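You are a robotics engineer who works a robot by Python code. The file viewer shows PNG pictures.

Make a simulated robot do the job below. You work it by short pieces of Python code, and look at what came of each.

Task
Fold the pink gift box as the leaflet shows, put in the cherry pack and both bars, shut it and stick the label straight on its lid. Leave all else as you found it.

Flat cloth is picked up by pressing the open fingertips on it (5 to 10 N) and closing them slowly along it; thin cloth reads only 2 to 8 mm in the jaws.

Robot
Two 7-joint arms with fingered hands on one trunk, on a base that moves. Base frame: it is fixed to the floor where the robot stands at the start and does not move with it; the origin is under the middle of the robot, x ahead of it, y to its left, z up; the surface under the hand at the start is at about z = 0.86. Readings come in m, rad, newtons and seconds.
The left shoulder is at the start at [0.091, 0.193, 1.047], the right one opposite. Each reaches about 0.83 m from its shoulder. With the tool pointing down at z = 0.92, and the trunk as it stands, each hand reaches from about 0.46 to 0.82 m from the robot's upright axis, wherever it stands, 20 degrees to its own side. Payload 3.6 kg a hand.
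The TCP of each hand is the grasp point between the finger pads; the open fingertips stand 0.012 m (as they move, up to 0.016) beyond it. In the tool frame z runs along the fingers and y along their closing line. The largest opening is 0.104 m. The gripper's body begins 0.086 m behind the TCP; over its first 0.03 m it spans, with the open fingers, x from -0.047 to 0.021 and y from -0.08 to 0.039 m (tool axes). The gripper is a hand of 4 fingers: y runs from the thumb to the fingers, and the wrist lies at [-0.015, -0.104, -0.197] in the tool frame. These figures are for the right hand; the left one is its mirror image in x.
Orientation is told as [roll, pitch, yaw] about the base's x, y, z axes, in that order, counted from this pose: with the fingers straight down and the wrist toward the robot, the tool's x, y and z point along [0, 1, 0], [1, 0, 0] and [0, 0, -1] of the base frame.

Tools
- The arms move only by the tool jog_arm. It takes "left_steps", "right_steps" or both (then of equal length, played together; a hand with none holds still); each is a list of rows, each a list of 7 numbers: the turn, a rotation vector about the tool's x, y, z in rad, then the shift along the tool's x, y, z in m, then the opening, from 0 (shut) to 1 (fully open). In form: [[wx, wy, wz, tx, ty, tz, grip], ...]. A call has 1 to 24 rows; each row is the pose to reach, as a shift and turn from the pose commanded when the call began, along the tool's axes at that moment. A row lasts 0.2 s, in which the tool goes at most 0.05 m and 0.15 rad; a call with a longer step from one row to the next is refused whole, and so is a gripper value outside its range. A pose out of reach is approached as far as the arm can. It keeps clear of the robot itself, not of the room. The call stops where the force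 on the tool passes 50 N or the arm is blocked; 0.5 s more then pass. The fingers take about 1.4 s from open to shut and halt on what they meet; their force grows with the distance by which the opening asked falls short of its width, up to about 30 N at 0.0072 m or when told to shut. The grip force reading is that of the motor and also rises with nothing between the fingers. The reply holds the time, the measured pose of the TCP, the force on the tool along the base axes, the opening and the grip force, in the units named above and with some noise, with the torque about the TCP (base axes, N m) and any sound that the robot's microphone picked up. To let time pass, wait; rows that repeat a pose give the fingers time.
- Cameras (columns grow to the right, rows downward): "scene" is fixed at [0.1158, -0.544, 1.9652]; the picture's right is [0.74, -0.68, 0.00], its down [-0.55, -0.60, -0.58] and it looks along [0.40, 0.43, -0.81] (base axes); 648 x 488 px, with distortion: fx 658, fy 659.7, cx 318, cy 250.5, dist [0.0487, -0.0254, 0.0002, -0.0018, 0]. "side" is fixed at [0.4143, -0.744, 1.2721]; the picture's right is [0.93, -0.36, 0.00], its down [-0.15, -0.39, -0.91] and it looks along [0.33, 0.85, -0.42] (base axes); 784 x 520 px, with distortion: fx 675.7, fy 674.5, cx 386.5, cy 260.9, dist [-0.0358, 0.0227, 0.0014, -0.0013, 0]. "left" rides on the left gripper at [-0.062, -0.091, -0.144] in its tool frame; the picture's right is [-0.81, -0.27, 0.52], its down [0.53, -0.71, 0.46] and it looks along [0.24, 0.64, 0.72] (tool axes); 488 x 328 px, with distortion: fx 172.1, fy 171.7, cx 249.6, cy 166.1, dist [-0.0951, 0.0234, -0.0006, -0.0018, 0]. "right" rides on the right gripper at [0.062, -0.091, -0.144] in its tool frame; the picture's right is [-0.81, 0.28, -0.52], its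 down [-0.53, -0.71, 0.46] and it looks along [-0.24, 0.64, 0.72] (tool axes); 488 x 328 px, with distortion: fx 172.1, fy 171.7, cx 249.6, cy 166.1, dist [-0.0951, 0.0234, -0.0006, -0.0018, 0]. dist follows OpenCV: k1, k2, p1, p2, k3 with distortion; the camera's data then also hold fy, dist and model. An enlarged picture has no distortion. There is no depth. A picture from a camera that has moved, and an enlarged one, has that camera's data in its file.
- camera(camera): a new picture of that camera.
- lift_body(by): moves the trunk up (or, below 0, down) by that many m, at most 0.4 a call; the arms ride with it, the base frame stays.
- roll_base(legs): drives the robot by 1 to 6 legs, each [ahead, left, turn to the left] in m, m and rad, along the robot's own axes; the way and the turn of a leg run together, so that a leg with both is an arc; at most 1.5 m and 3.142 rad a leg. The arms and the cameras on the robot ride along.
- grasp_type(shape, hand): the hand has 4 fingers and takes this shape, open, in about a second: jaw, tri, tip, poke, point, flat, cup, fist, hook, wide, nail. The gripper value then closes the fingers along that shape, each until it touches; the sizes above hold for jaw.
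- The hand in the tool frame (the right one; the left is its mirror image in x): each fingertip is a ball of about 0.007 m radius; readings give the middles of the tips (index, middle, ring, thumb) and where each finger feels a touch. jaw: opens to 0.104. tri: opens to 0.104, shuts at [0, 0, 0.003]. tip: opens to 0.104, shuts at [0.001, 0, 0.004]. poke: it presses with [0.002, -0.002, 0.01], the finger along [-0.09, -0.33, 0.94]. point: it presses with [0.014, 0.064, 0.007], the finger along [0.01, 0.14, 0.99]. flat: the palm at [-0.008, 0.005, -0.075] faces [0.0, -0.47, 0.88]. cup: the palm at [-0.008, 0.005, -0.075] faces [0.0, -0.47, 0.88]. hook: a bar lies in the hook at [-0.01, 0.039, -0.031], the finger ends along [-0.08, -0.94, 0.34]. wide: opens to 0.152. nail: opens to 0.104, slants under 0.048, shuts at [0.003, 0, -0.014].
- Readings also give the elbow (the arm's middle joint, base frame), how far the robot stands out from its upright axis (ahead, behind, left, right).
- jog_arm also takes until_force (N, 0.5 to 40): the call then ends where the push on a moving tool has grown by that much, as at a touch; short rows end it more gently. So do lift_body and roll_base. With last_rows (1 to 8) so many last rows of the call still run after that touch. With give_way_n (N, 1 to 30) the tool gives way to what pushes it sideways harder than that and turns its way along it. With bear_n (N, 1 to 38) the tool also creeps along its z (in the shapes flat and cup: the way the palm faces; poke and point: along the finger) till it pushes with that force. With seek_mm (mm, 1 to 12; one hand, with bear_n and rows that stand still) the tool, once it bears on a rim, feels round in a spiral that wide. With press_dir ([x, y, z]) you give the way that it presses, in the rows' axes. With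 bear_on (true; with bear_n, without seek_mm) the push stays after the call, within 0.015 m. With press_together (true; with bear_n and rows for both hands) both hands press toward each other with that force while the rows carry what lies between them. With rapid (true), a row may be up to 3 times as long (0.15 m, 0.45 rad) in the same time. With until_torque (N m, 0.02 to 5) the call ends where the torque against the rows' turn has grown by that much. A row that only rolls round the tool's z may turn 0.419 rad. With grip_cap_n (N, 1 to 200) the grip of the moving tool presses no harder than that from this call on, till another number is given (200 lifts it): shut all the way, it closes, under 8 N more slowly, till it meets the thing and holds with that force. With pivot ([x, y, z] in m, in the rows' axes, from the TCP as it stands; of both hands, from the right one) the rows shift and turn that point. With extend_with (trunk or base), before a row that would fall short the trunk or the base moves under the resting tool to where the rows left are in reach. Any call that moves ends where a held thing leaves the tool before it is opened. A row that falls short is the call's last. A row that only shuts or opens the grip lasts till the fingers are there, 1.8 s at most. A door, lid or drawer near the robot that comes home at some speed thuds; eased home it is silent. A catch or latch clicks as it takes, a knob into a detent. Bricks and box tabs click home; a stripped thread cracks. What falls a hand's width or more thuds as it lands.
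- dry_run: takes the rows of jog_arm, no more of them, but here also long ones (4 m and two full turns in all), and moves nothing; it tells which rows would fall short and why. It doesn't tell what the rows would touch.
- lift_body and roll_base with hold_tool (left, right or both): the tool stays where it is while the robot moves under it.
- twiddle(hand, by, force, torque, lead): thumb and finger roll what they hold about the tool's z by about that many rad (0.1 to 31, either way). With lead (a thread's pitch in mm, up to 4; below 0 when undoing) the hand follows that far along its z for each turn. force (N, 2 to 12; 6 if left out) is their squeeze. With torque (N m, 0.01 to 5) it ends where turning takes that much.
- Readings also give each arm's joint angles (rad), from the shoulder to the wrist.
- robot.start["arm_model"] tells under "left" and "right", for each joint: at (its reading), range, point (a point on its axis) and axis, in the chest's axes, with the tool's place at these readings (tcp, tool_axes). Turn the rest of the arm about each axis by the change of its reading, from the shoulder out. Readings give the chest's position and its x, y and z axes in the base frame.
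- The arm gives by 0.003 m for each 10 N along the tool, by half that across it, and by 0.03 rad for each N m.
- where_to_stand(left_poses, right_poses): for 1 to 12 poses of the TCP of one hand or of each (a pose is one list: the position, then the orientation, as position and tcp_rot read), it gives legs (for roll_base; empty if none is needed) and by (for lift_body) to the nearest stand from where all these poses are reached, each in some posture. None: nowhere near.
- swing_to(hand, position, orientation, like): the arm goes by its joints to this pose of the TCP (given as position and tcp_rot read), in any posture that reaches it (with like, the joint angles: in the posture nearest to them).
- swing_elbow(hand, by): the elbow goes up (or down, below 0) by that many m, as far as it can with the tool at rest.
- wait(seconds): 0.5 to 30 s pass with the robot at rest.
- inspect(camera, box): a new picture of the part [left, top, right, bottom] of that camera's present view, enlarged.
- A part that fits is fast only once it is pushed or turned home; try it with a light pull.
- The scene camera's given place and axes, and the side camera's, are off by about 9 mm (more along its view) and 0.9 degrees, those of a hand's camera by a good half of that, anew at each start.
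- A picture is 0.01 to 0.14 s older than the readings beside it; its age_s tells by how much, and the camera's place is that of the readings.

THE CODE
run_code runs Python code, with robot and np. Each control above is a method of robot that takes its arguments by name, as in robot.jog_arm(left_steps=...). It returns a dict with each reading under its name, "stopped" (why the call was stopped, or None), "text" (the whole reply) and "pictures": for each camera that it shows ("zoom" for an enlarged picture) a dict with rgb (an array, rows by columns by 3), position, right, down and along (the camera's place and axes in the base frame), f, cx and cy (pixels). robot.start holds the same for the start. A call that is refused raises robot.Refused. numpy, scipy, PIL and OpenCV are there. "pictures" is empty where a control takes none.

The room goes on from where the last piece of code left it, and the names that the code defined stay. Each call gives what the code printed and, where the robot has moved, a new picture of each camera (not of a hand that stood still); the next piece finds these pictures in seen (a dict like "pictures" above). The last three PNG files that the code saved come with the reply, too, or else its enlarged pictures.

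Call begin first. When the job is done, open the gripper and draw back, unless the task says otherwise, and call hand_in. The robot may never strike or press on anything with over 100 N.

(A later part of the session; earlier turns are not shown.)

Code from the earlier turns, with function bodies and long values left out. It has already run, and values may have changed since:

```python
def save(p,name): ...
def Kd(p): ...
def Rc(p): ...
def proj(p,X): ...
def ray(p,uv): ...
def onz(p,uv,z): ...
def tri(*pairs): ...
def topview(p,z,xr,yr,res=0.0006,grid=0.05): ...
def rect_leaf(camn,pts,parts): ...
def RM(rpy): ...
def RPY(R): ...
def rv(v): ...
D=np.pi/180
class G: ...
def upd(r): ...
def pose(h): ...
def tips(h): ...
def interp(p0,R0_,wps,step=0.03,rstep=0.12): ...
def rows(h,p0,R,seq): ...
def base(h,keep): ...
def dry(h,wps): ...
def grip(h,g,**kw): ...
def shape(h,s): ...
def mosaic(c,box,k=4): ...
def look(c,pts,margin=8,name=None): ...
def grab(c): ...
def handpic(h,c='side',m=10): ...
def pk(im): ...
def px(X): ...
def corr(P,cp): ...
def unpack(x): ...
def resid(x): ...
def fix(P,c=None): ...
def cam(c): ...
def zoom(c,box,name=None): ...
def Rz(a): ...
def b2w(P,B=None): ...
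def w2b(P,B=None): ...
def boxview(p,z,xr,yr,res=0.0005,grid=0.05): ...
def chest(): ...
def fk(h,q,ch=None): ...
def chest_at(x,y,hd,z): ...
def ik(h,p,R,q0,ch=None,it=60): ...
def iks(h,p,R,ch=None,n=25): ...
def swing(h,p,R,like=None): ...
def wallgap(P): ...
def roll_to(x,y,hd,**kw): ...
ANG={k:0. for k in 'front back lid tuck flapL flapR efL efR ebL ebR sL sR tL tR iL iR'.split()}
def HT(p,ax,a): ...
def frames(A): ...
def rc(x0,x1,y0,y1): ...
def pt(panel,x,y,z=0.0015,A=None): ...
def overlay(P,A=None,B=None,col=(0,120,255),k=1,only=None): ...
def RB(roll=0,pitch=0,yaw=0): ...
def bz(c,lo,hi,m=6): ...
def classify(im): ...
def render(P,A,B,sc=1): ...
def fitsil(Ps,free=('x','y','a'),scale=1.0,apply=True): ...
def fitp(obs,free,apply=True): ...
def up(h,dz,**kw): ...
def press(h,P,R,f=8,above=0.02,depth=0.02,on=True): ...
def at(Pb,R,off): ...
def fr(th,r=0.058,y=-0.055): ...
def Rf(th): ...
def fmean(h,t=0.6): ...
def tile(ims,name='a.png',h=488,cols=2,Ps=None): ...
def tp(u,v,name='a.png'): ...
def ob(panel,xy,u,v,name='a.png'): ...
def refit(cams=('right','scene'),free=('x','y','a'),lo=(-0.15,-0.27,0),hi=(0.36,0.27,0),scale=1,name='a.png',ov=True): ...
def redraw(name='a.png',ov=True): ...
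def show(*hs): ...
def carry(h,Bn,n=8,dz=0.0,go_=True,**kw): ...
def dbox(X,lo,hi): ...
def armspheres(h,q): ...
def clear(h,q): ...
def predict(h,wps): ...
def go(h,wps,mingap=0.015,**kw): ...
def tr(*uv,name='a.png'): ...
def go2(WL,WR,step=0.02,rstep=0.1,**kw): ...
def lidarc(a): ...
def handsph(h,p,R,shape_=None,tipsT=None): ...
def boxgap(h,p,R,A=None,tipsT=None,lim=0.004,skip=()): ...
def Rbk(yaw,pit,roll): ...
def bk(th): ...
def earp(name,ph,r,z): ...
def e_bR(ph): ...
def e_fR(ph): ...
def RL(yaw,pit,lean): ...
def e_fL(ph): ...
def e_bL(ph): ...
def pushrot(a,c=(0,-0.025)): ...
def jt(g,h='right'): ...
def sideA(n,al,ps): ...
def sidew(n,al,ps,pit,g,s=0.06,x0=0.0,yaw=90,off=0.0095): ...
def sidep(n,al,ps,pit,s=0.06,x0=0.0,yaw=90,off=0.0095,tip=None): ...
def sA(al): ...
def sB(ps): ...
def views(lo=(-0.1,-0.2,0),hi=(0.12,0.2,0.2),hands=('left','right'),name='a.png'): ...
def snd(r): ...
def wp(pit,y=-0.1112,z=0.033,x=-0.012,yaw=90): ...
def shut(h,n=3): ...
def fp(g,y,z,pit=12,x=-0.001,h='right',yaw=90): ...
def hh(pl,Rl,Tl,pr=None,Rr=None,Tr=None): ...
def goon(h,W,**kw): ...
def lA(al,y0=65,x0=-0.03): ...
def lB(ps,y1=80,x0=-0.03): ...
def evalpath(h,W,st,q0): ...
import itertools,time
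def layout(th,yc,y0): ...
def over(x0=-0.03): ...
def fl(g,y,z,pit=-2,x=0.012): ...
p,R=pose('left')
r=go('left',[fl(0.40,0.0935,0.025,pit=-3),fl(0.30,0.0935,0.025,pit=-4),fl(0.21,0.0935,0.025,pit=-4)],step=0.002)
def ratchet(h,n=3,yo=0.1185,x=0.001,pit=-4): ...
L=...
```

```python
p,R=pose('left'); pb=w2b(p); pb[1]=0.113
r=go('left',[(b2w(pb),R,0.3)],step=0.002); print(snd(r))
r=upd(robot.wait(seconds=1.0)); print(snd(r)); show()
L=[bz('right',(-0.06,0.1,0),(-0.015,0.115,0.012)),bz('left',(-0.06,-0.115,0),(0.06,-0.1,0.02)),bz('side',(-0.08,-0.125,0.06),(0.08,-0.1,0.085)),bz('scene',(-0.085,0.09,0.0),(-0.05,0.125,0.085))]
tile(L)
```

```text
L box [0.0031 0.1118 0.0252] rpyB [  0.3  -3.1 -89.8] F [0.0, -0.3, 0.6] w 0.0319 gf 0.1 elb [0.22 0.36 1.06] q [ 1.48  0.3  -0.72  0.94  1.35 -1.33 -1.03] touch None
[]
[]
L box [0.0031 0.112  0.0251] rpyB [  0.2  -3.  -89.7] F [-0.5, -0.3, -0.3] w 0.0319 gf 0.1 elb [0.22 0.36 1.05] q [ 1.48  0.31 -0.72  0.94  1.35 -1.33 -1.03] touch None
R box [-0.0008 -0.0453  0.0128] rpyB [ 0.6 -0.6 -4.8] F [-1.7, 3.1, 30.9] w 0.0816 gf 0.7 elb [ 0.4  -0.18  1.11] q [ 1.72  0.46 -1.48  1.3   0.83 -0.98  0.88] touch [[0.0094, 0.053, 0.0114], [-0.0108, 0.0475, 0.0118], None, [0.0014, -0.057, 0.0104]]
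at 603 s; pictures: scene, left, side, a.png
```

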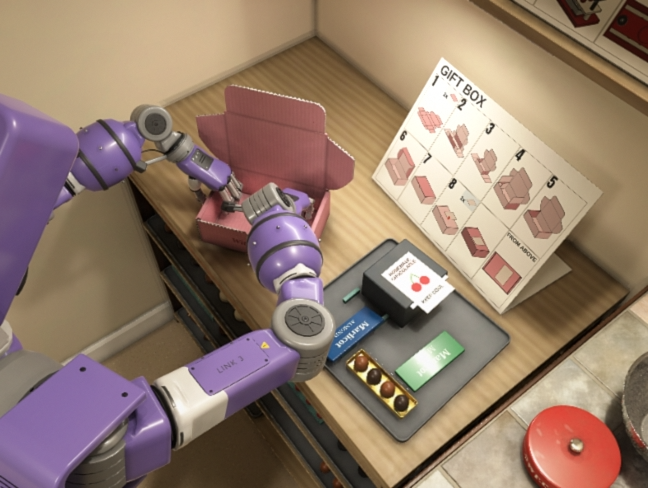

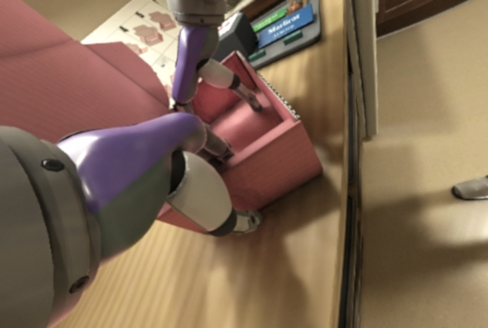

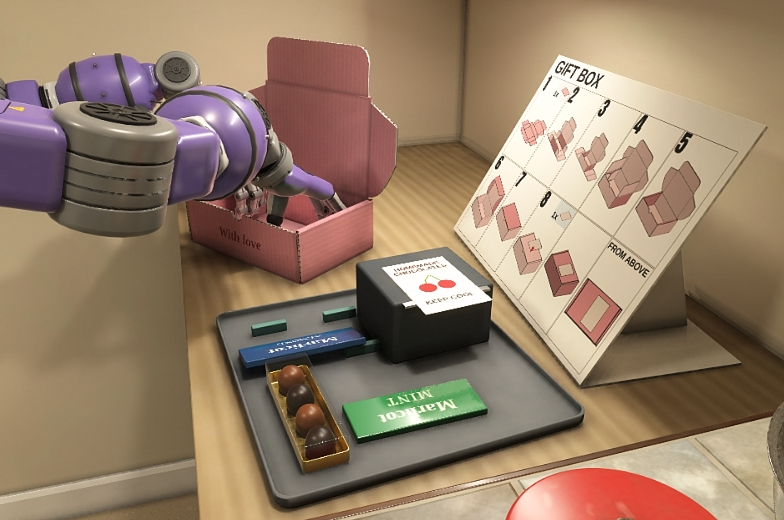

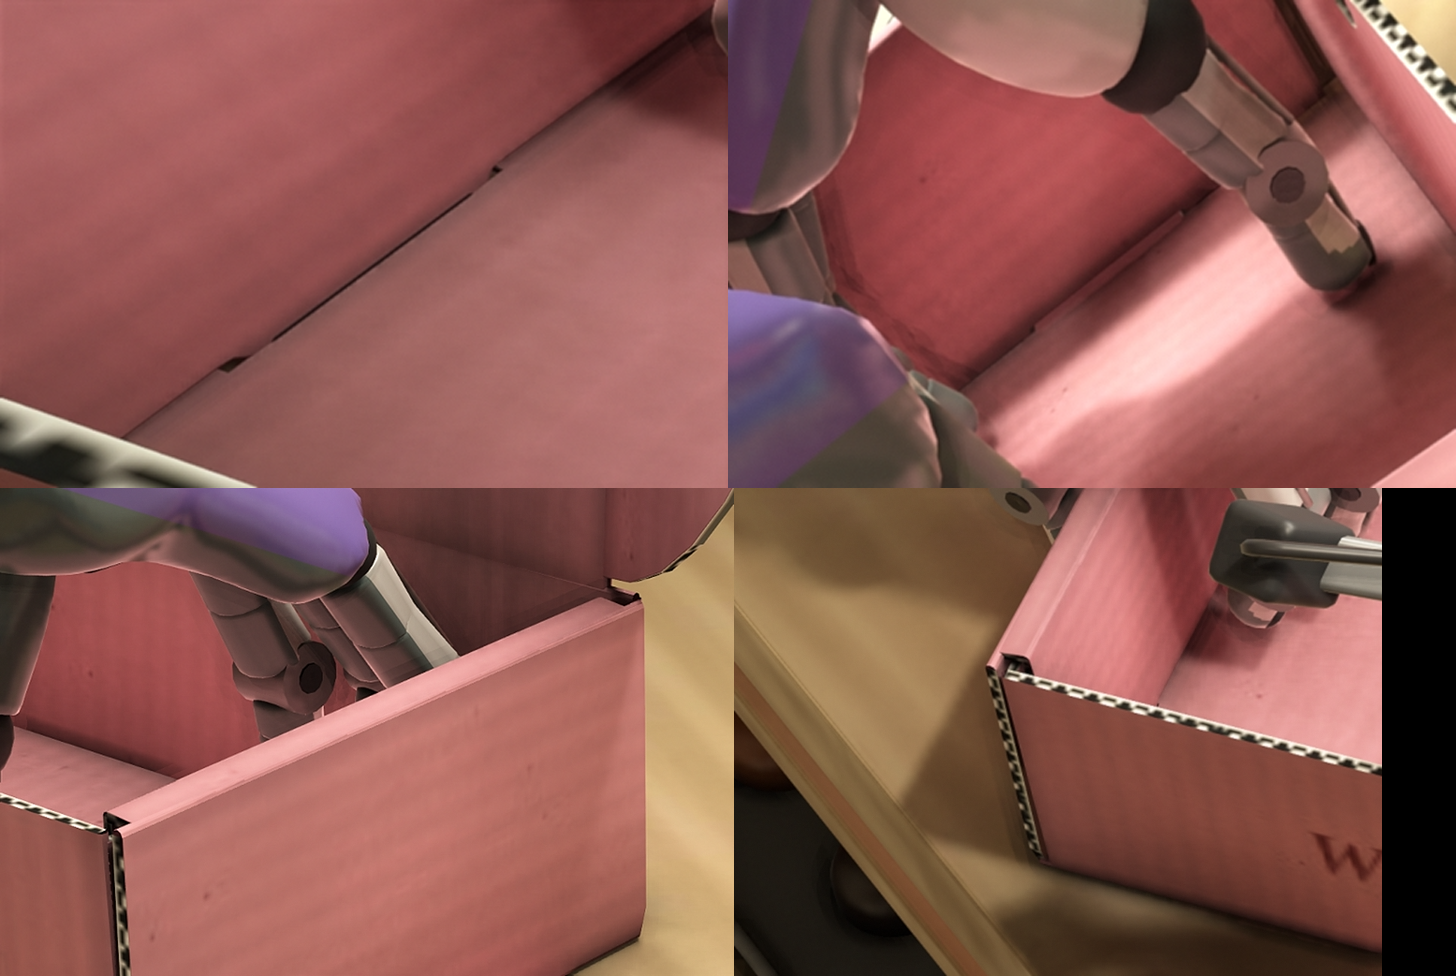

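```python
ANG.update(sL=90,tL=90,iL=90,efL=90,ebL=90,efR=90,ebR=90,back=88)
p,R=pose('left'); pb=w2b(p)
goon('left',[(b2w(pb+[0,0,0.1]),R,0.3)],step=0.02)
go('left',[(b2w([-0.06,0.2,0.16]),RB(0,-5,-50),0.3)],step=0.03,quiet=True)
p,R=pose('right'); pb=w2b(p)
goon('right',[(b2w(pb+[-0.002,0,0.03]),R,0.8)],step=0.01)
goon('right',[(b2w([-0.01,-0.045,0.125]),R,0.7)],step=0.02)
go('right',[(np.array([0.52,-0.02,1.02]),RM(np.array([0,0,10])*D)),(np.array([0.50,-0.16,1.03]),RM(np.array([0,5,0])*D))],step=0.03)
T1=[[0.47,-0.34,0.86],[0.72,-0.34,0.86],[0.47,-0.05,0.86],[0.72,-0.05,0.9]]
L=[look('scene',T1),look('side',T1),look('right',T1)]
P=cam('right'); P['cam']='right'; L.append(P); G.Ps=L; tile(L,'a.png',h=620,Ps=L)
```

```text
L box [0.0049 0.1113 0.124 ] rpyB [  0.2  -3.  -89.7] F [0.5, 0.3, -0.1] w 0.0319 gf 0.2 elb [0.23 0.37 1.1 ] q [ 1.61  0.33 -0.69  1.03  1.36 -1.49 -0.88] touch None
!! off target [ 0.0001 -0.0046 -0.0191]
R box [-0.0049 -0.0494  0.0237] rpyB [ 0.1  0.2 -4.9] F [0.3, 0.4, 0.1] w 0.0844 gf 0.0 elb [ 0.4  -0.19  1.11] q [ 1.73  0.48 -1.46  1.35  0.84 -1.02  0.88] touch None
R box [-0.0117 -0.046   0.1214] rpyB [ 0.4 -0.9 -5. ] F [0.9, 0.6, -0.4] w 0.0707 gf 0.1 elb [ 0.41 -0.2   1.16] q [ 1.87  0.53 -1.39  1.47  0.95 -1.2   0.86] touch None
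R box [-0.2563 -0.2267  0.1718] rpyB [  0.2   5.1 -30.2] F [-0.9, 0.1, -0.2] w 0.0708 gf 0.0 elb [ 0.28 -0.42  1.19] q [ 1.86  1.38 -1.24  2.23  1.15 -1.49  1.13] touch None
at 614 s; pictures: scene, right, left, side, a.png
```

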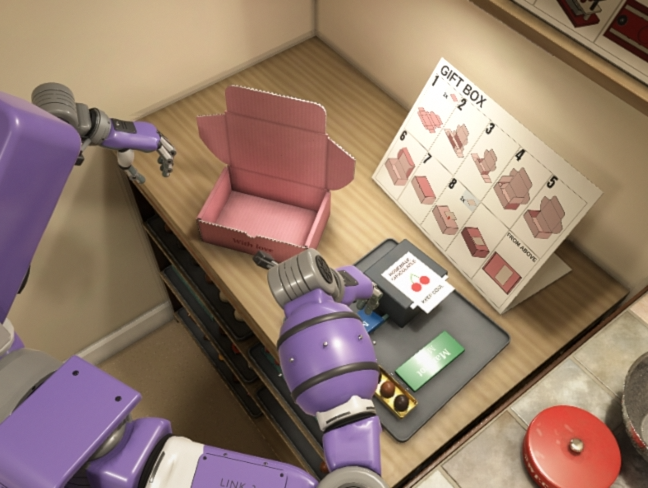

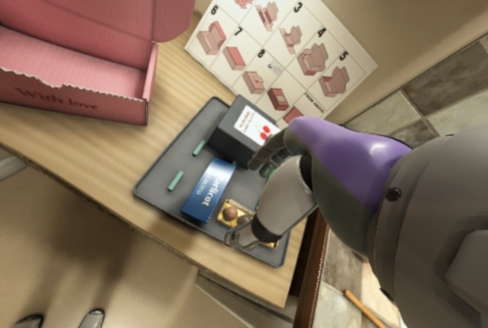

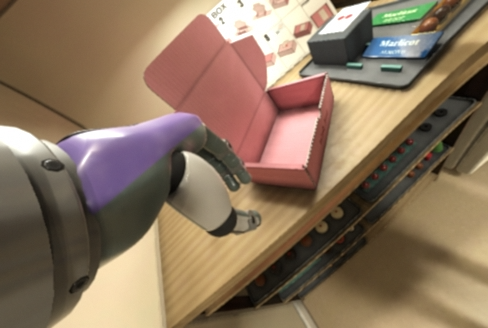

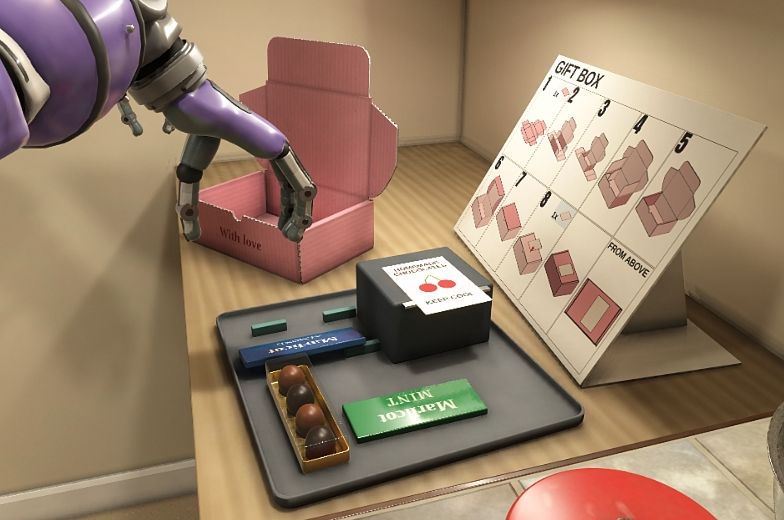

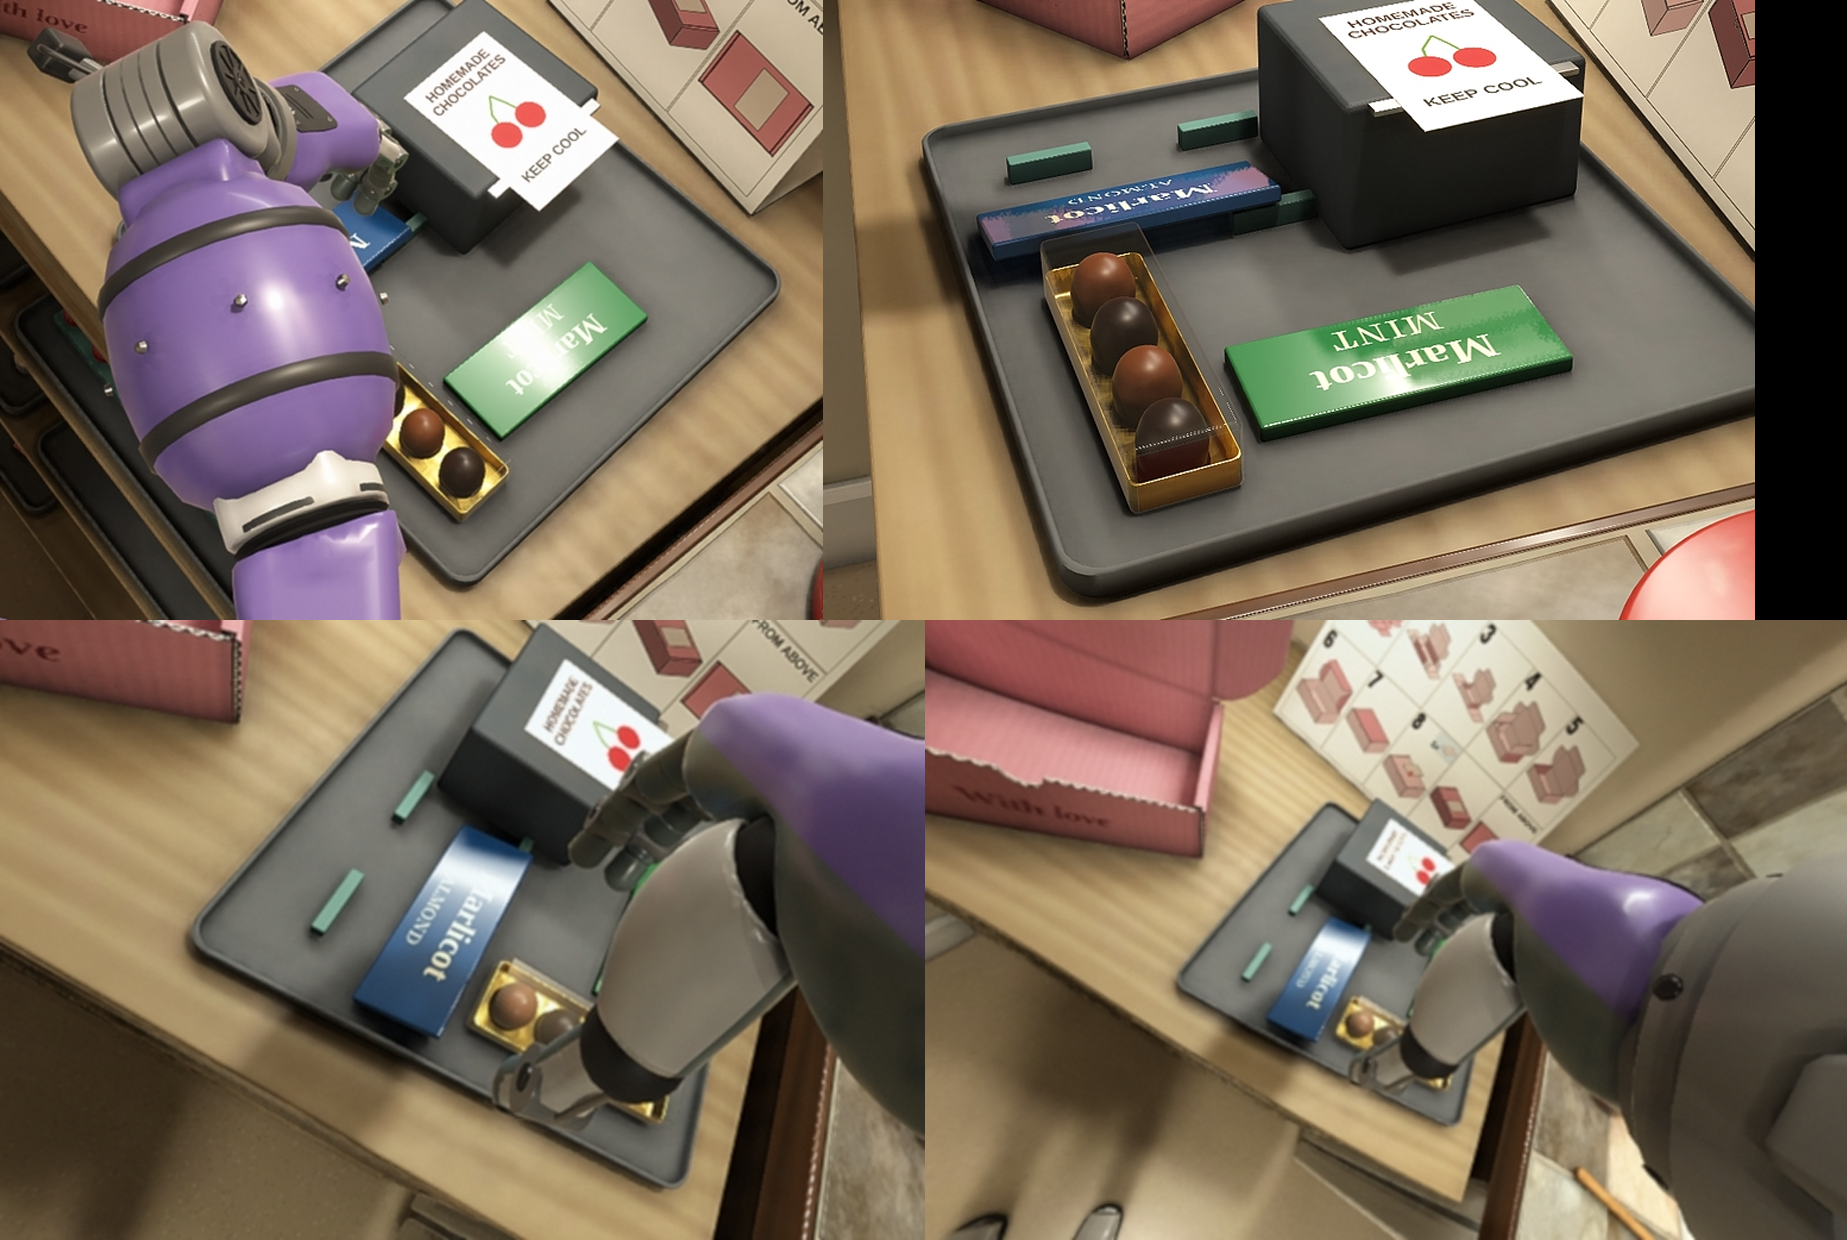

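```python
print('green'); 
for a,b in (((588,262),(1518,286)),((647,315),(1572,358)),((498,432),(1260,428)),((444,378),(1225,347))): print(tr(a,b))
print('blue')
for a,b in (((355,996),(977,214)),((463,823),(1246,161)),((531,853),(1280,185)),((438,1032),(989,247))): print(tr(a,b))
print('ribs')
for a,b in (((309,924),(1007,160)),((353,869),(1088,143)),((394,814),(1178,124)),((425,770),(1254,111))): print(tr(a,b))
```

```text
green
(array([-0.137 , -0.4066,  0.0125]), [0.0004, 0.0004])
(array([-0.1634, -0.4492,  0.0118]), [0.0003, 0.0003])
(array([-0.2693, -0.3765,  0.0096]), [0.0011, 0.0011])
(array([-0.2454, -0.3371,  0.0135]), [0.0002, 0.0002])
blue
(array([-0.2415, -0.1831,  0.0124]), [0.0001, 0.0001])
(array([-0.1298, -0.2484,  0.0117]), [0.0001, 0.0001])
(array([-0.1537, -0.2898,  0.0261]), [0.0001, 0.0001])
(array([-0.2659, -0.2229,  0.025 ]), [0.0017, 0.0017])
ribs
(array([-0.2021, -0.1588,  0.013 ]), [0.0002, 0.0002])
(array([-0.1689, -0.18  ,  0.0147]), [0.0004, 0.0004])
(array([-0.13  , -0.203 ,  0.0155]), [0.001, 0.001])
(array([-0.0944, -0.223 ,  0.0145]), [0.0004, 0.0004])
at 614 s; pictures: none, as the robot has not moved
```

```python
def tw(*uv,name='a.png'):
    X,e=tri(*[tp(u,v,name) for u,v in uv]); return np.array(X)
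def oz(u,v,z,name='a.png'):
    P,uv=tp(u,v,name); return onz(P,np.array([uv]),z)[0]
def rectinfo(C):
    C=np.array(C); print(np.round(C,4)); print(' centre',np.round(C.mean(0),4),'sides',np.round([np.linalg.norm(C[i]-C[(i+1)%4]) for i in range(4)],4),'dirs',np.round([np.arctan2(*(C[(i+1)%4]-C[i])[1::-1])/D for i in range(4)],1)); return C
GB=rectinfo([tw(a,b) for a,b in (((588,262),(1518,286)),((647,315),(1572,358)),((498,432),(1260,428)),((444,378),(1225,347)))])
BB=rectinfo([tw(a,b) for a,b in (((355,996),(977,214)),((463,823),(1246,161)),((531,853),(1280,185)),((438,1032),(989,247)))])
print('pack rim', tw((461,519),(1133,487)), tw((508,470),(1240,455)), tw((467,1020),(1043,263)), tw((503,960),(1138,245)))
print('tray floor under green', oz(1262,440,0.864),oz(1572,370,0.864))
print('pack bottom',oz(1135,512,0.8635),oz(1242,484,0.8635))
for z in (0.895,0.90,0.905): print('lid',z,oz(1133,450,z),oz(1238,421,z),oz(1040,237,z),oz(1140,222,z))
LB=rectinfo([tw((404,101),(1318,15)),oz(487,32,0.943),tw((618,139),(1582,92)),tw((540,210),(1424,131))])
z1=look('side',[[0.5,-0.33,0.86],[0.58,-0.33,0.86],[0.5,-0.16,0.91],[0.58,-0.16,0.91]]); z2=look('side',[[0.48,-0.16,0.86],[0.66,-0.16,0.86],[0.48,-0.06,0.89],[0.66,-0.06,0.89]])
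tile([z1,z2],'b.png',h=600,Ps=[z1,z2])
```

```text
[[ 0.6959 -0.2544  0.873 ]
 [ 0.6949 -0.3045  0.8723]
 [ 0.5667 -0.2958  0.8701]
 [ 0.5672 -0.2497  0.874 ]]
 centre [ 0.6312 -0.2761  0.8723] sides [0.0502 0.1284 0.0463 0.1288] dirs [-91.2 176.1  89.4  -2.1]
[[ 0.4922 -0.1152  0.8729]
 [ 0.6217 -0.1145  0.8722]
 [ 0.6221 -0.1624  0.8866]
 [ 0.4915 -0.1618  0.8855]]
 centre [ 0.5569 -0.1385  0.8793] sides [0.1295 0.05   0.1306 0.0483] dirs [  0.3 -89.5 179.8  89.2]
pack rim [ 0.509  -0.3207  0.8797] [ 0.5504 -0.3186  0.8801] [ 0.5089 -0.1748  0.8799] [ 0.55   -0.1784  0.8812]
tray floor under green [ 0.5663 -0.2963  0.864 ] [ 0.6964 -0.3022  0.864 ]
pack bottom [ 0.5115 -0.3152  0.8635] [ 0.5518 -0.3155  0.8635]
lid 0.895 [ 0.5115 -0.3189  0.895 ] [ 0.5503 -0.3178  0.895 ] [ 0.5094 -0.177   0.895 ] [ 0.5517 -0.1813  0.895 ]
lid 0.9 [ 0.5102 -0.3245  0.9   ] [ 0.5486 -0.3234  0.9   ] [ 0.5082 -0.1845  0.9   ] [ 0.5499 -0.1887  0.9   ]
lid 0.905 [ 0.5089 -0.3302  0.905 ] [ 0.5468 -0.3291  0.905 ] [ 0.5069 -0.192   0.905 ] [ 0.5481 -0.1961  0.905 ]
[[ 0.6574 -0.1176  0.9455]
 [ 0.7371 -0.1145  0.943 ]
 [ 0.7369 -0.2272  0.9452]
 [ 0.6628 -0.2288  0.9428]]
 centre [ 0.6985 -0.172   0.9441] sides [0.0798 0.1128 0.0742 0.1114] dirs [   2.2  -90.1 -178.8   92.8]
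at 614 s; pictures: b.png
```

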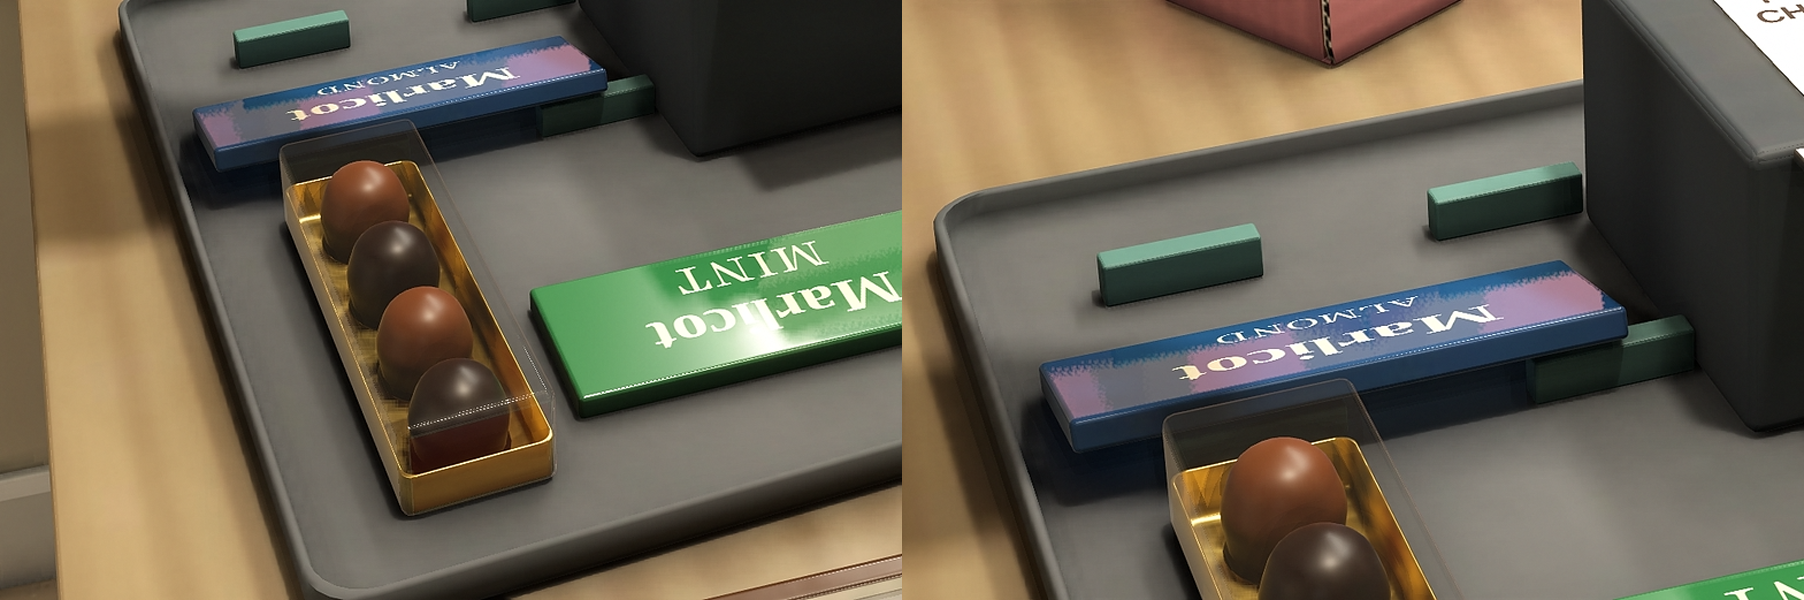

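```python
Ps=cam('scene'); Pd=cam('side')
for z in (0.88,0.92,0.96,1.0):
    c=onz(Ps,np.array([[573,452],[524,445],[570,406]]),z); print(z,np.round(c,3).tolist(), np.round(proj(Pd,c),0).tolist())
print('table right edge',onz(Ps,np.array([[400,486],[640,290]]),0.8605), onz(Ps,np.array([[625,380],[645,470]]),0.95))
def RW(roll,pit,yaw): return RM(np.array([roll,pit,yaw])*D)
Wg=[(np.array([0.53,-0.243,0.888]),RW(0,0,0)),(np.array([0.605,-0.275,0.876]),RW(0,0,87)),(np.array([0.56,-0.14,0.883]),RW(0,-15,90)),(b2w([0.018,0,0.027]),RB(0,0,0)),(b2w([-0.013,0,0.13]),RB(0,0,0))]
for st in itertools.product((0.06,0.1),(-0.08,-0.04,0.0),(-5*D,5*D,15*D)):
    print(np.round(st,2),[evalpath('right',[w],(*st,1.2),np.array([1.7,0.8,-1.3,1.7,1.2,-1.1,0.3]))[:4] for w in Wg])
```

```text
0.88 [[0.681, -0.549, 0.88], [0.629, -0.489, 0.88], [0.744, -0.499, 0.88]] [[653.0, 626.0], [534.0, 576.0], [674.0, 539.0]]
0.92 [[0.66, -0.549, 0.92], [0.61, -0.49, 0.92], [0.721, -0.5, 0.92]] [[637.0, 594.0], [517.0, 546.0], [661.0, 509.0]]
0.96 [[0.639, -0.549, 0.96], [0.591, -0.492, 0.96], [0.698, -0.502, 0.96]] [[619.0, 558.0], [498.0, 511.0], [646.0, 476.0]]
1.0 [[0.618, -0.549, 1.0], [0.572, -0.494, 1.0], [0.674, -0.504, 1.0]] [[599.0, 517.0], [476.0, 472.0], [629.0, 439.0]]
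table right edge [[ 0.4318 -0.3946  0.8605]
 [ 1.059  -0.4462  0.8605]] [[ 0.8091 -0.5348  0.95  ]
 [ 0.703  -0.6373  0.95  ]]
[ 0.06 -0.08 -0.09] [(True, 0.33, 'tray', 0.058), (True, 0.76, 'disp', 0.024), (True, 0.93, 'disp', 0.042), (False, 0.03, 'table', 0.086), (True, 0.07, 'tray', 0.187)]
[ 0.06 -0.08  0.09] [(True, 0.21, 'tray', 0.058), (True, 0.84, 'disp', 0.024), (True, 0.87, 'disp', 0.042), (True, 0.22, 'table', 0.097), (True, 0.32, 'tray', 0.174)]
[ 0.06 -0.08  0.26] [(True, 0.1, 'tray', 0.058), (True, 0.85, 'disp', 0.024), (True, 0.74, 'disp', 0.042), (True, 0.49, 'table', 0.097), (True, 0.57, 'tray', 0.168)]
[ 0.06 -0.04 -0.09] [(True, 0.33, 'tray', 0.058), (True, 0.71, 'disp', 0.024), (True, 0.87, 'disp', 0.042), (True, 0.1, 'table', 0.097), (True, 0.21, 'tray', 0.179)]
[ 0.06 -0.04  0.09] [(True, 0.21, 'tray', 0.058), (True, 0.79, 'disp', 0.024), (True, 0.81, 'disp', 0.042), (True, 0.37, 'table', 0.097), (True, 0.46, 'tray', 0.169)]
[ 0.06 -0.04  0.26] [(True, 0.12, 'tray', 0.058), (True, 0.78, 'disp', 0.024), (True, 0.67, 'disp', 0.042), (True, 0.63, 'table', 0.097), (True, 0.59, 'tray', 0.165)]
[ 0.06  0.   -0.09] [(True, 0.35, 'tray', 0.058), (True, 0.65, 'disp', 0.024), (True, 0.82, 'disp', 0.042), (True, 0.25, 'table', 0.097), (True, 0.35, 'tray', 0.174)]
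[0.06 0.   0.09] [(True, 0.24, 'tray', 0.058), (True, 0.73, 'disp', 0.024), (True, 0.73, 'disp', 0.042), (True, 0.51, 'table', 0.097), (True, 0.58, 'tray', 0.166)]
[0.06 0.   0.26] [(True, 0.15, 'tray', 0.058), (True, 0.72, 'disp', 0.024), (True, 0.57, 'disp', 0.042), (True, 0.76, 'table', 0.097), (True, 0.59, 'tray', 0.164)]
[ 0.1  -0.08 -0.09] [(True, 0.19, 'tray', 0.058), (True, 0.82, 'disp', 0.024), (True, 0.84, 'disp', 0.042), (False, 0.03, 'table', 0.095), (True, 0.11, 'tray', 0.173)]
[ 0.1  -0.08  0.09] [(True, 0.07, 'tray', 0.058), (True, 0.9, 'disp', 0.024), (True, 0.69, 'disp', 0.042), (True, 0.27, 'table', 0.097), (True, 0.34, 'tray', 0.168)]
[ 0.1  -0.08  0.26] [(False, 0.03, 'tray', 0.052), (True, 0.78, 'disp', 0.024), (True, 0.57, 'disp', 0.042), (True, 0.52, 'table', 0.097), (True, 0.52, 'disp', 0.149)]
[ 0.1  -0.04 -0.09] [(True, 0.19, 'tray', 0.058), (True, 0.77, 'disp', 0.024), (True, 0.85, 'disp', 0.042), (True, 0.17, 'table', 0.097), (True, 0.25, 'tray', 0.168)]
[ 0.1  -0.04  0.09] [(True, 0.08, 'tray', 0.058), (True, 0.87, 'disp', 0.024), (True, 0.71, 'disp', 0.042), (True, 0.41, 'table', 0.097), (True, 0.47, 'tray', 0.164)]
[ 0.1  -0.04  0.26] [(False, 0.03, 'tray', 0.054), (True, 0.76, 'disp', 0.024), (True, 0.6, 'disp', 0.042), (True, 0.65, 'table', 0.097), (True, 0.5, 'disp', 0.145)]
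[ 0.1   0.   -0.09] [(True, 0.21, 'tray', 0.058), (True, 0.72, 'disp', 0.024), (True, 0.83, 'disp', 0.042), (True, 0.31, 'table', 0.097), (True, 0.38, 'tray', 0.164)]
[0.1  0.   0.09] [(True, 0.1, 'tray', 0.058), (True, 0.81, 'disp', 0.024), (True, 0.73, 'disp', 0.042), (True, 0.54, 'table', 0.097), (True, 0.56, 'tray', 0.162)]
[0.1  0.   0.26] [(False, 0.03, 'tray', 0.058), (True, 0.68, 'disp', 0.024), (True, 0.54, 'disp', 0.042), (True, 0.71, 'table', 0.097), (True, 0.5, 'disp', 0.144)]
at 614 s; pictures: none, as the robot has not moved
```

```python
_clear=clear
def clear(h,q):
    C=_clear(h,q); X,r=armspheres(h,q)
    C['pot']=(dbox(X,(0.55,-0.7,0.8),(0.95,-0.47,1.01))-r).min(); C['counter']=(dbox(X,(0.40,-1.0,0.0),(1.1,-0.39,0.88))-r).min()
    return C
go('left',[(b2w([-0.07,0.2,0.17]),RB(0,-5,-50),0.3)],step=0.03,quiet=True)
roll_to(0.05,-0.03,4*D,hold_tool='both')
go('right',[(np.array([0.530,-0.243,0.94]),RW(0,0,0),0.58)],step=0.025)
Tp=[[0.49,-0.33,0.86],[0.58,-0.33,0.86],[0.49,-0.16,0.94],[0.58,-0.16,0.94]]
L=[look('side',Tp),look('right',Tp),bz('scene',(-0.1,-0.15,0),(0.1,0.15,0.1)),bz('side',(-0.1,-0.15,0),(0.1,0.15,0.1))]
G.Ps=L; redraw()
```

```text
base [0.0512, -0.0308, 0.068] [0.512, 0.26, 0.565, 0.507] None
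L box [-0.0712  0.2026  0.1734] rpyB [  0.   -5.2 -50. ] F [0.1, -0.2, -0.3] w 0.0319 gf 0.0 elb [0.09 0.47 1.1 ] q [ 0.31  1.23  0.46  2.3   1.37 -1.3   0.18] touch None
R box [-0.2552 -0.2261  0.1717] rpyB [  0.2   5.  -30.4] F [-0.5, -0.5, 0.2] w 0.0708 gf 0.1 elb [ 0.34 -0.45  1.18] q [ 1.96  1.   -1.32  2.34  1.13 -1.62  1.35] touch None
R box [-0.2731 -0.309   0.0803] rpyB [ -0.4   0.1 -30.6] F [-0.5, 0.6, -0.4] w 0.0593 gf 0.0 elb [ 0.27 -0.5   1.16] q [ 1.7   1.27 -1.42  2.3   0.79 -1.25  1.21] touch None
at 622 s; pictures: scene, right, left, side, a.png
```

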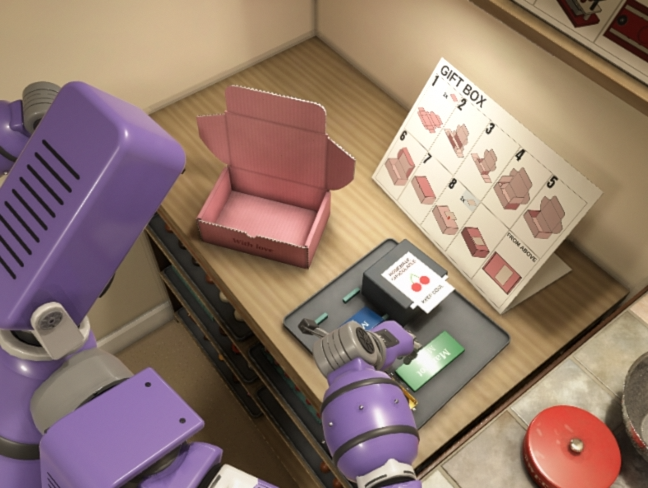

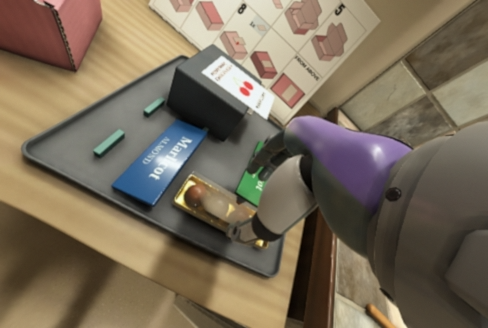

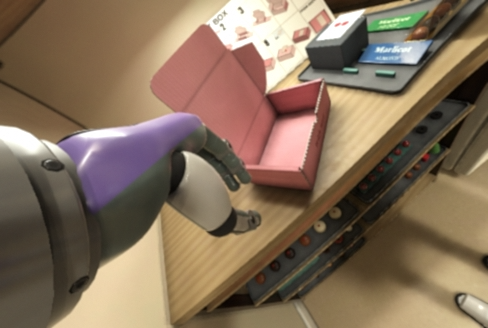

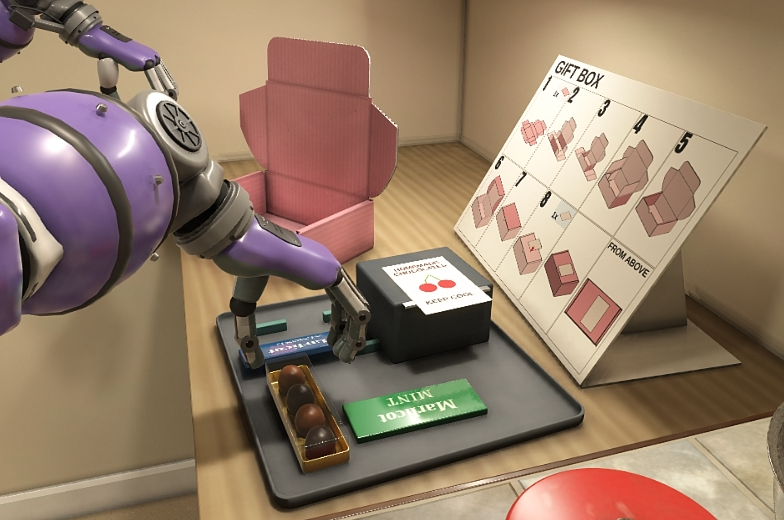

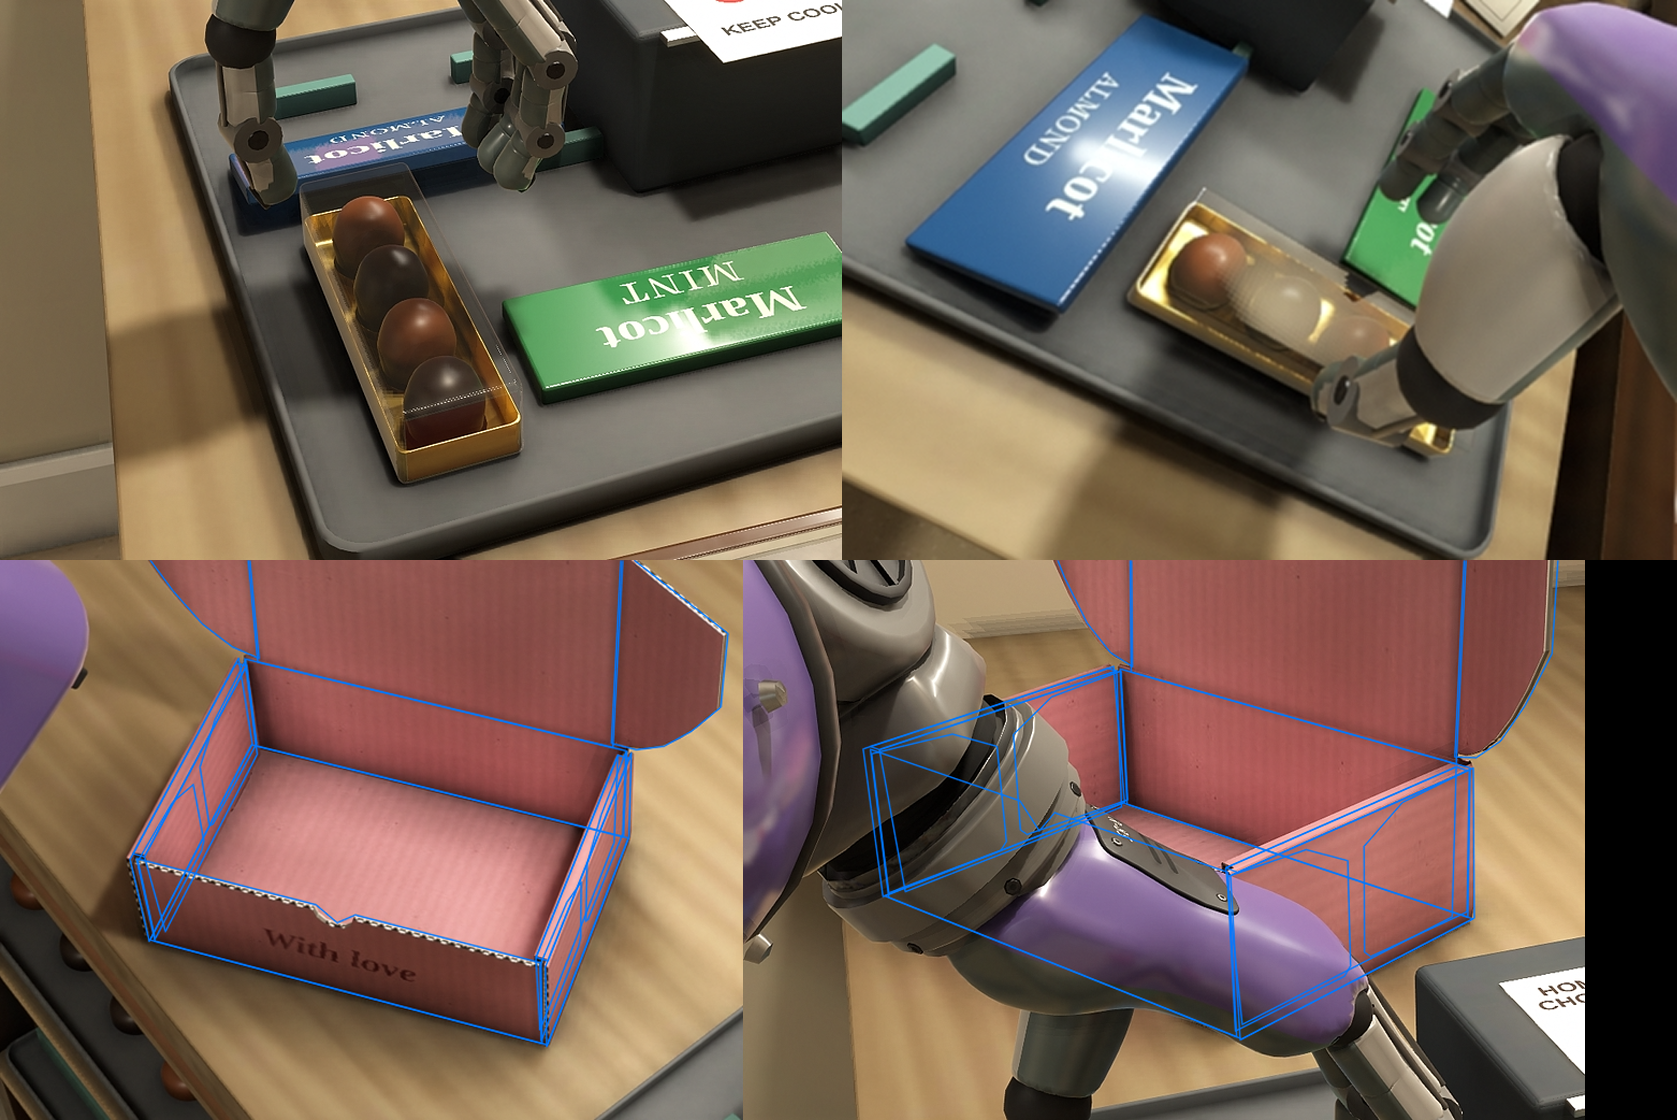

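```python
R=RW(0,0,0)
go('right',[(np.array([0.530,-0.243,0.887]),R,0.58)],step=0.008,until_force=4)
r=upd(robot.jog_arm(right_steps=[[0,0,0,0,0,0,0]]*3,grip_cap_n=10)); G.grip['right']=0; show('right')
p,R=pose('right')
go('right',[(p+[0,0,0.03],R,0)],step=0.008)
L=[look('side',Tp),look('right',Tp)]; tile(L)
```

```text
R box [-0.2749 -0.3132  0.025 ] rpyB [  0.1  -0.2 -30.5] F [-0.4, -0.2, 0.0] w 0.0593 gf 0.1 elb [ 0.27 -0.49  1.14] q [ 1.61  1.25 -1.52  2.23  0.63 -1.13  1.28] touch None
R box [-0.2749 -0.3131  0.0253] rpyB [  0.1  -0.2 -30.5] F [-0.1, -0.3, -0.4] w 0.0367 gf 10.6 elb [ 0.27 -0.49  1.14] q [ 1.61  1.25 -1.52  2.23  0.63 -1.13  1.28] touch [[0.0066, 0.0202, 0.0044], [-0.0108, 0.0202, 0.0041], [-0.0266, 0.0195, -0.0001], [0.001, -0.0227, 0.0029]]
R box [-0.2735 -0.3142  0.0569] rpyB [  0.1  -0.3 -30.5] F [0.3, -0.9, -0.9] w 0.0367 gf 9.4 elb [ 0.26 -0.5   1.16] q [ 1.66  1.27 -1.47  2.27  0.72 -1.18  1.24] touch [[0.0059, 0.0201, 0.0037], [-0.0109, 0.0193, 0.004], [-0.0281, 0.0191, 0.0], [0.0003, -0.0227, 0.0033]]
at 628 s; pictures: scene, right, side, a.png
```

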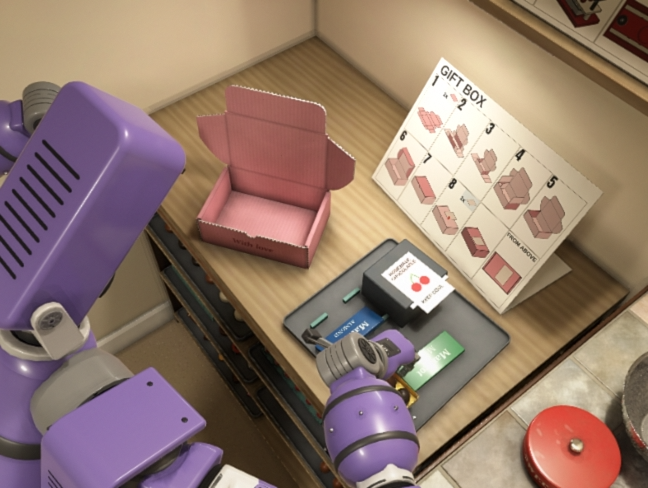

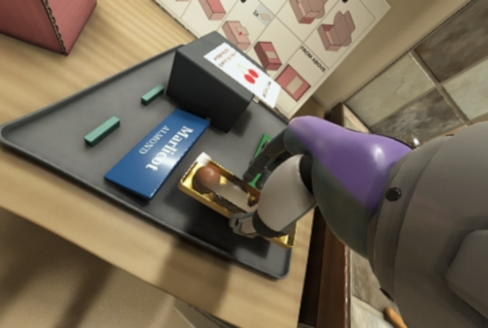

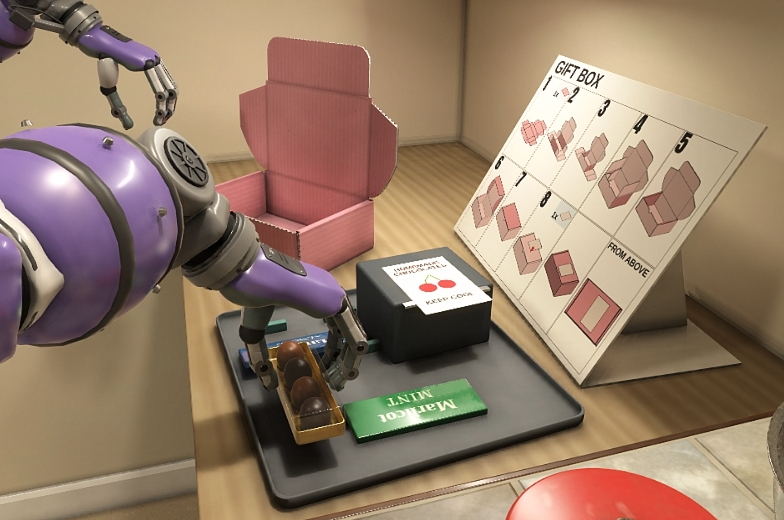

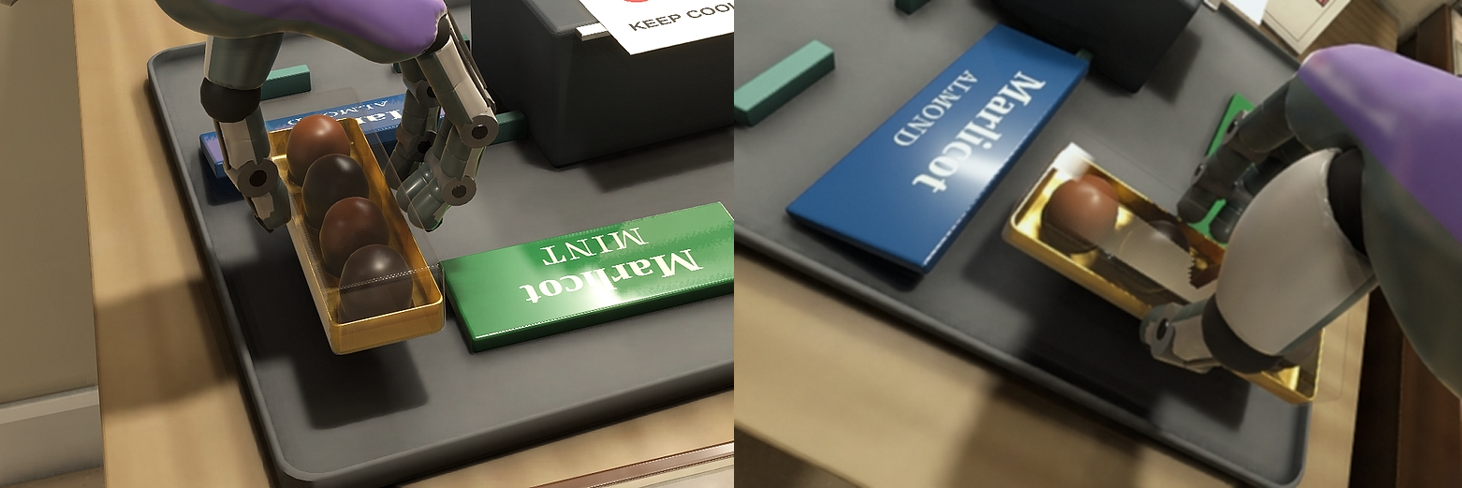

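```python
G.B[:2]=b2w([0,0.001,0])[:2]
Rb=RB(0,0,0); Pp=np.array([0.016,0.005,0.025])
print(boxgap('right',b2w(Pp),Rb,None,jt(0.5),lim=0.01),hh(*pose('left'),None,b2w(Pp+[0,0,0.1]),Rb,jt(0.4)))
go('right',[(np.array([0.53,-0.22,1.0]),RW(0,0,0),0),(np.array([0.56,0.0,1.0]),RW(0,0,18),0),(b2w(Pp+[-0.005,0,0.105]),Rb,0)],step=0.025)
go('right',[(b2w(Pp+[0,0,0.015]),Rb,0)],step=0.012,until_force=5)
r=go('right',[(b2w(Pp-[0,0,0.006]),Rb,0)],step=0.002,until_force=2.5)
L=views(lo=(-0.1,-0.15,0),hi=(0.1,0.15,0.1))
```

```text
{('back', 'f0'): 7, ('lid', 'f0'): 9} (91, 'f0', 'cam')
R box [0.0119 0.0032 0.1309] rpyB [ 0.5  0.1 -0.1] F [-0.8, -0.3, -1.2] w 0.0372 gf 10.0 elb [ 0.44 -0.16  1.16] q [ 1.92  0.   -1.43  1.29  0.96 -1.24  0.87] touch [[0.0048, 0.0202, 0.0044], [-0.0116, 0.0194, 0.0041], [-0.0279, 0.0197, 0.0009], [-0.0003, -0.0228, 0.0028]]
R box [0.0158 0.0039 0.0413] rpyB [-0.  -0.1 -0.1] F [0.0, 0.7, 0.0] w 0.0371 gf 9.7 elb [ 0.43 -0.16  1.12] q [ 1.76 -0.02 -1.52  1.2   0.82 -1.09  0.9 ] touch [[0.0057, 0.0196, 0.0046], [-0.0105, 0.0194, 0.005], [-0.0285, 0.0195, 0.0001], [0.0004, -0.0234, 0.0032]]
R box [0.0153 0.0059 0.0242] rpyB [-0.  -0.1 -0.1] F [0.5, -0.3, 0.2] w 0.0383 gf 10.6 elb [ 0.43 -0.15  1.11] q [ 1.75 -0.04 -1.55  1.17  0.81 -1.05  0.91] touch [[0.0063, 0.0202, 0.0041], [-0.0097, 0.0191, 0.0037], [-0.0281, 0.0197, -0.0001], [0.0014, -0.0233, 0.0018]]
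   >> stopped in row 12 (right hand): the force on the tool changed by as much as was asked; the commanded pose now lies on the row's line, as far along as the tool got []
at 639 s; pictures: scene, right, side, a.png
```

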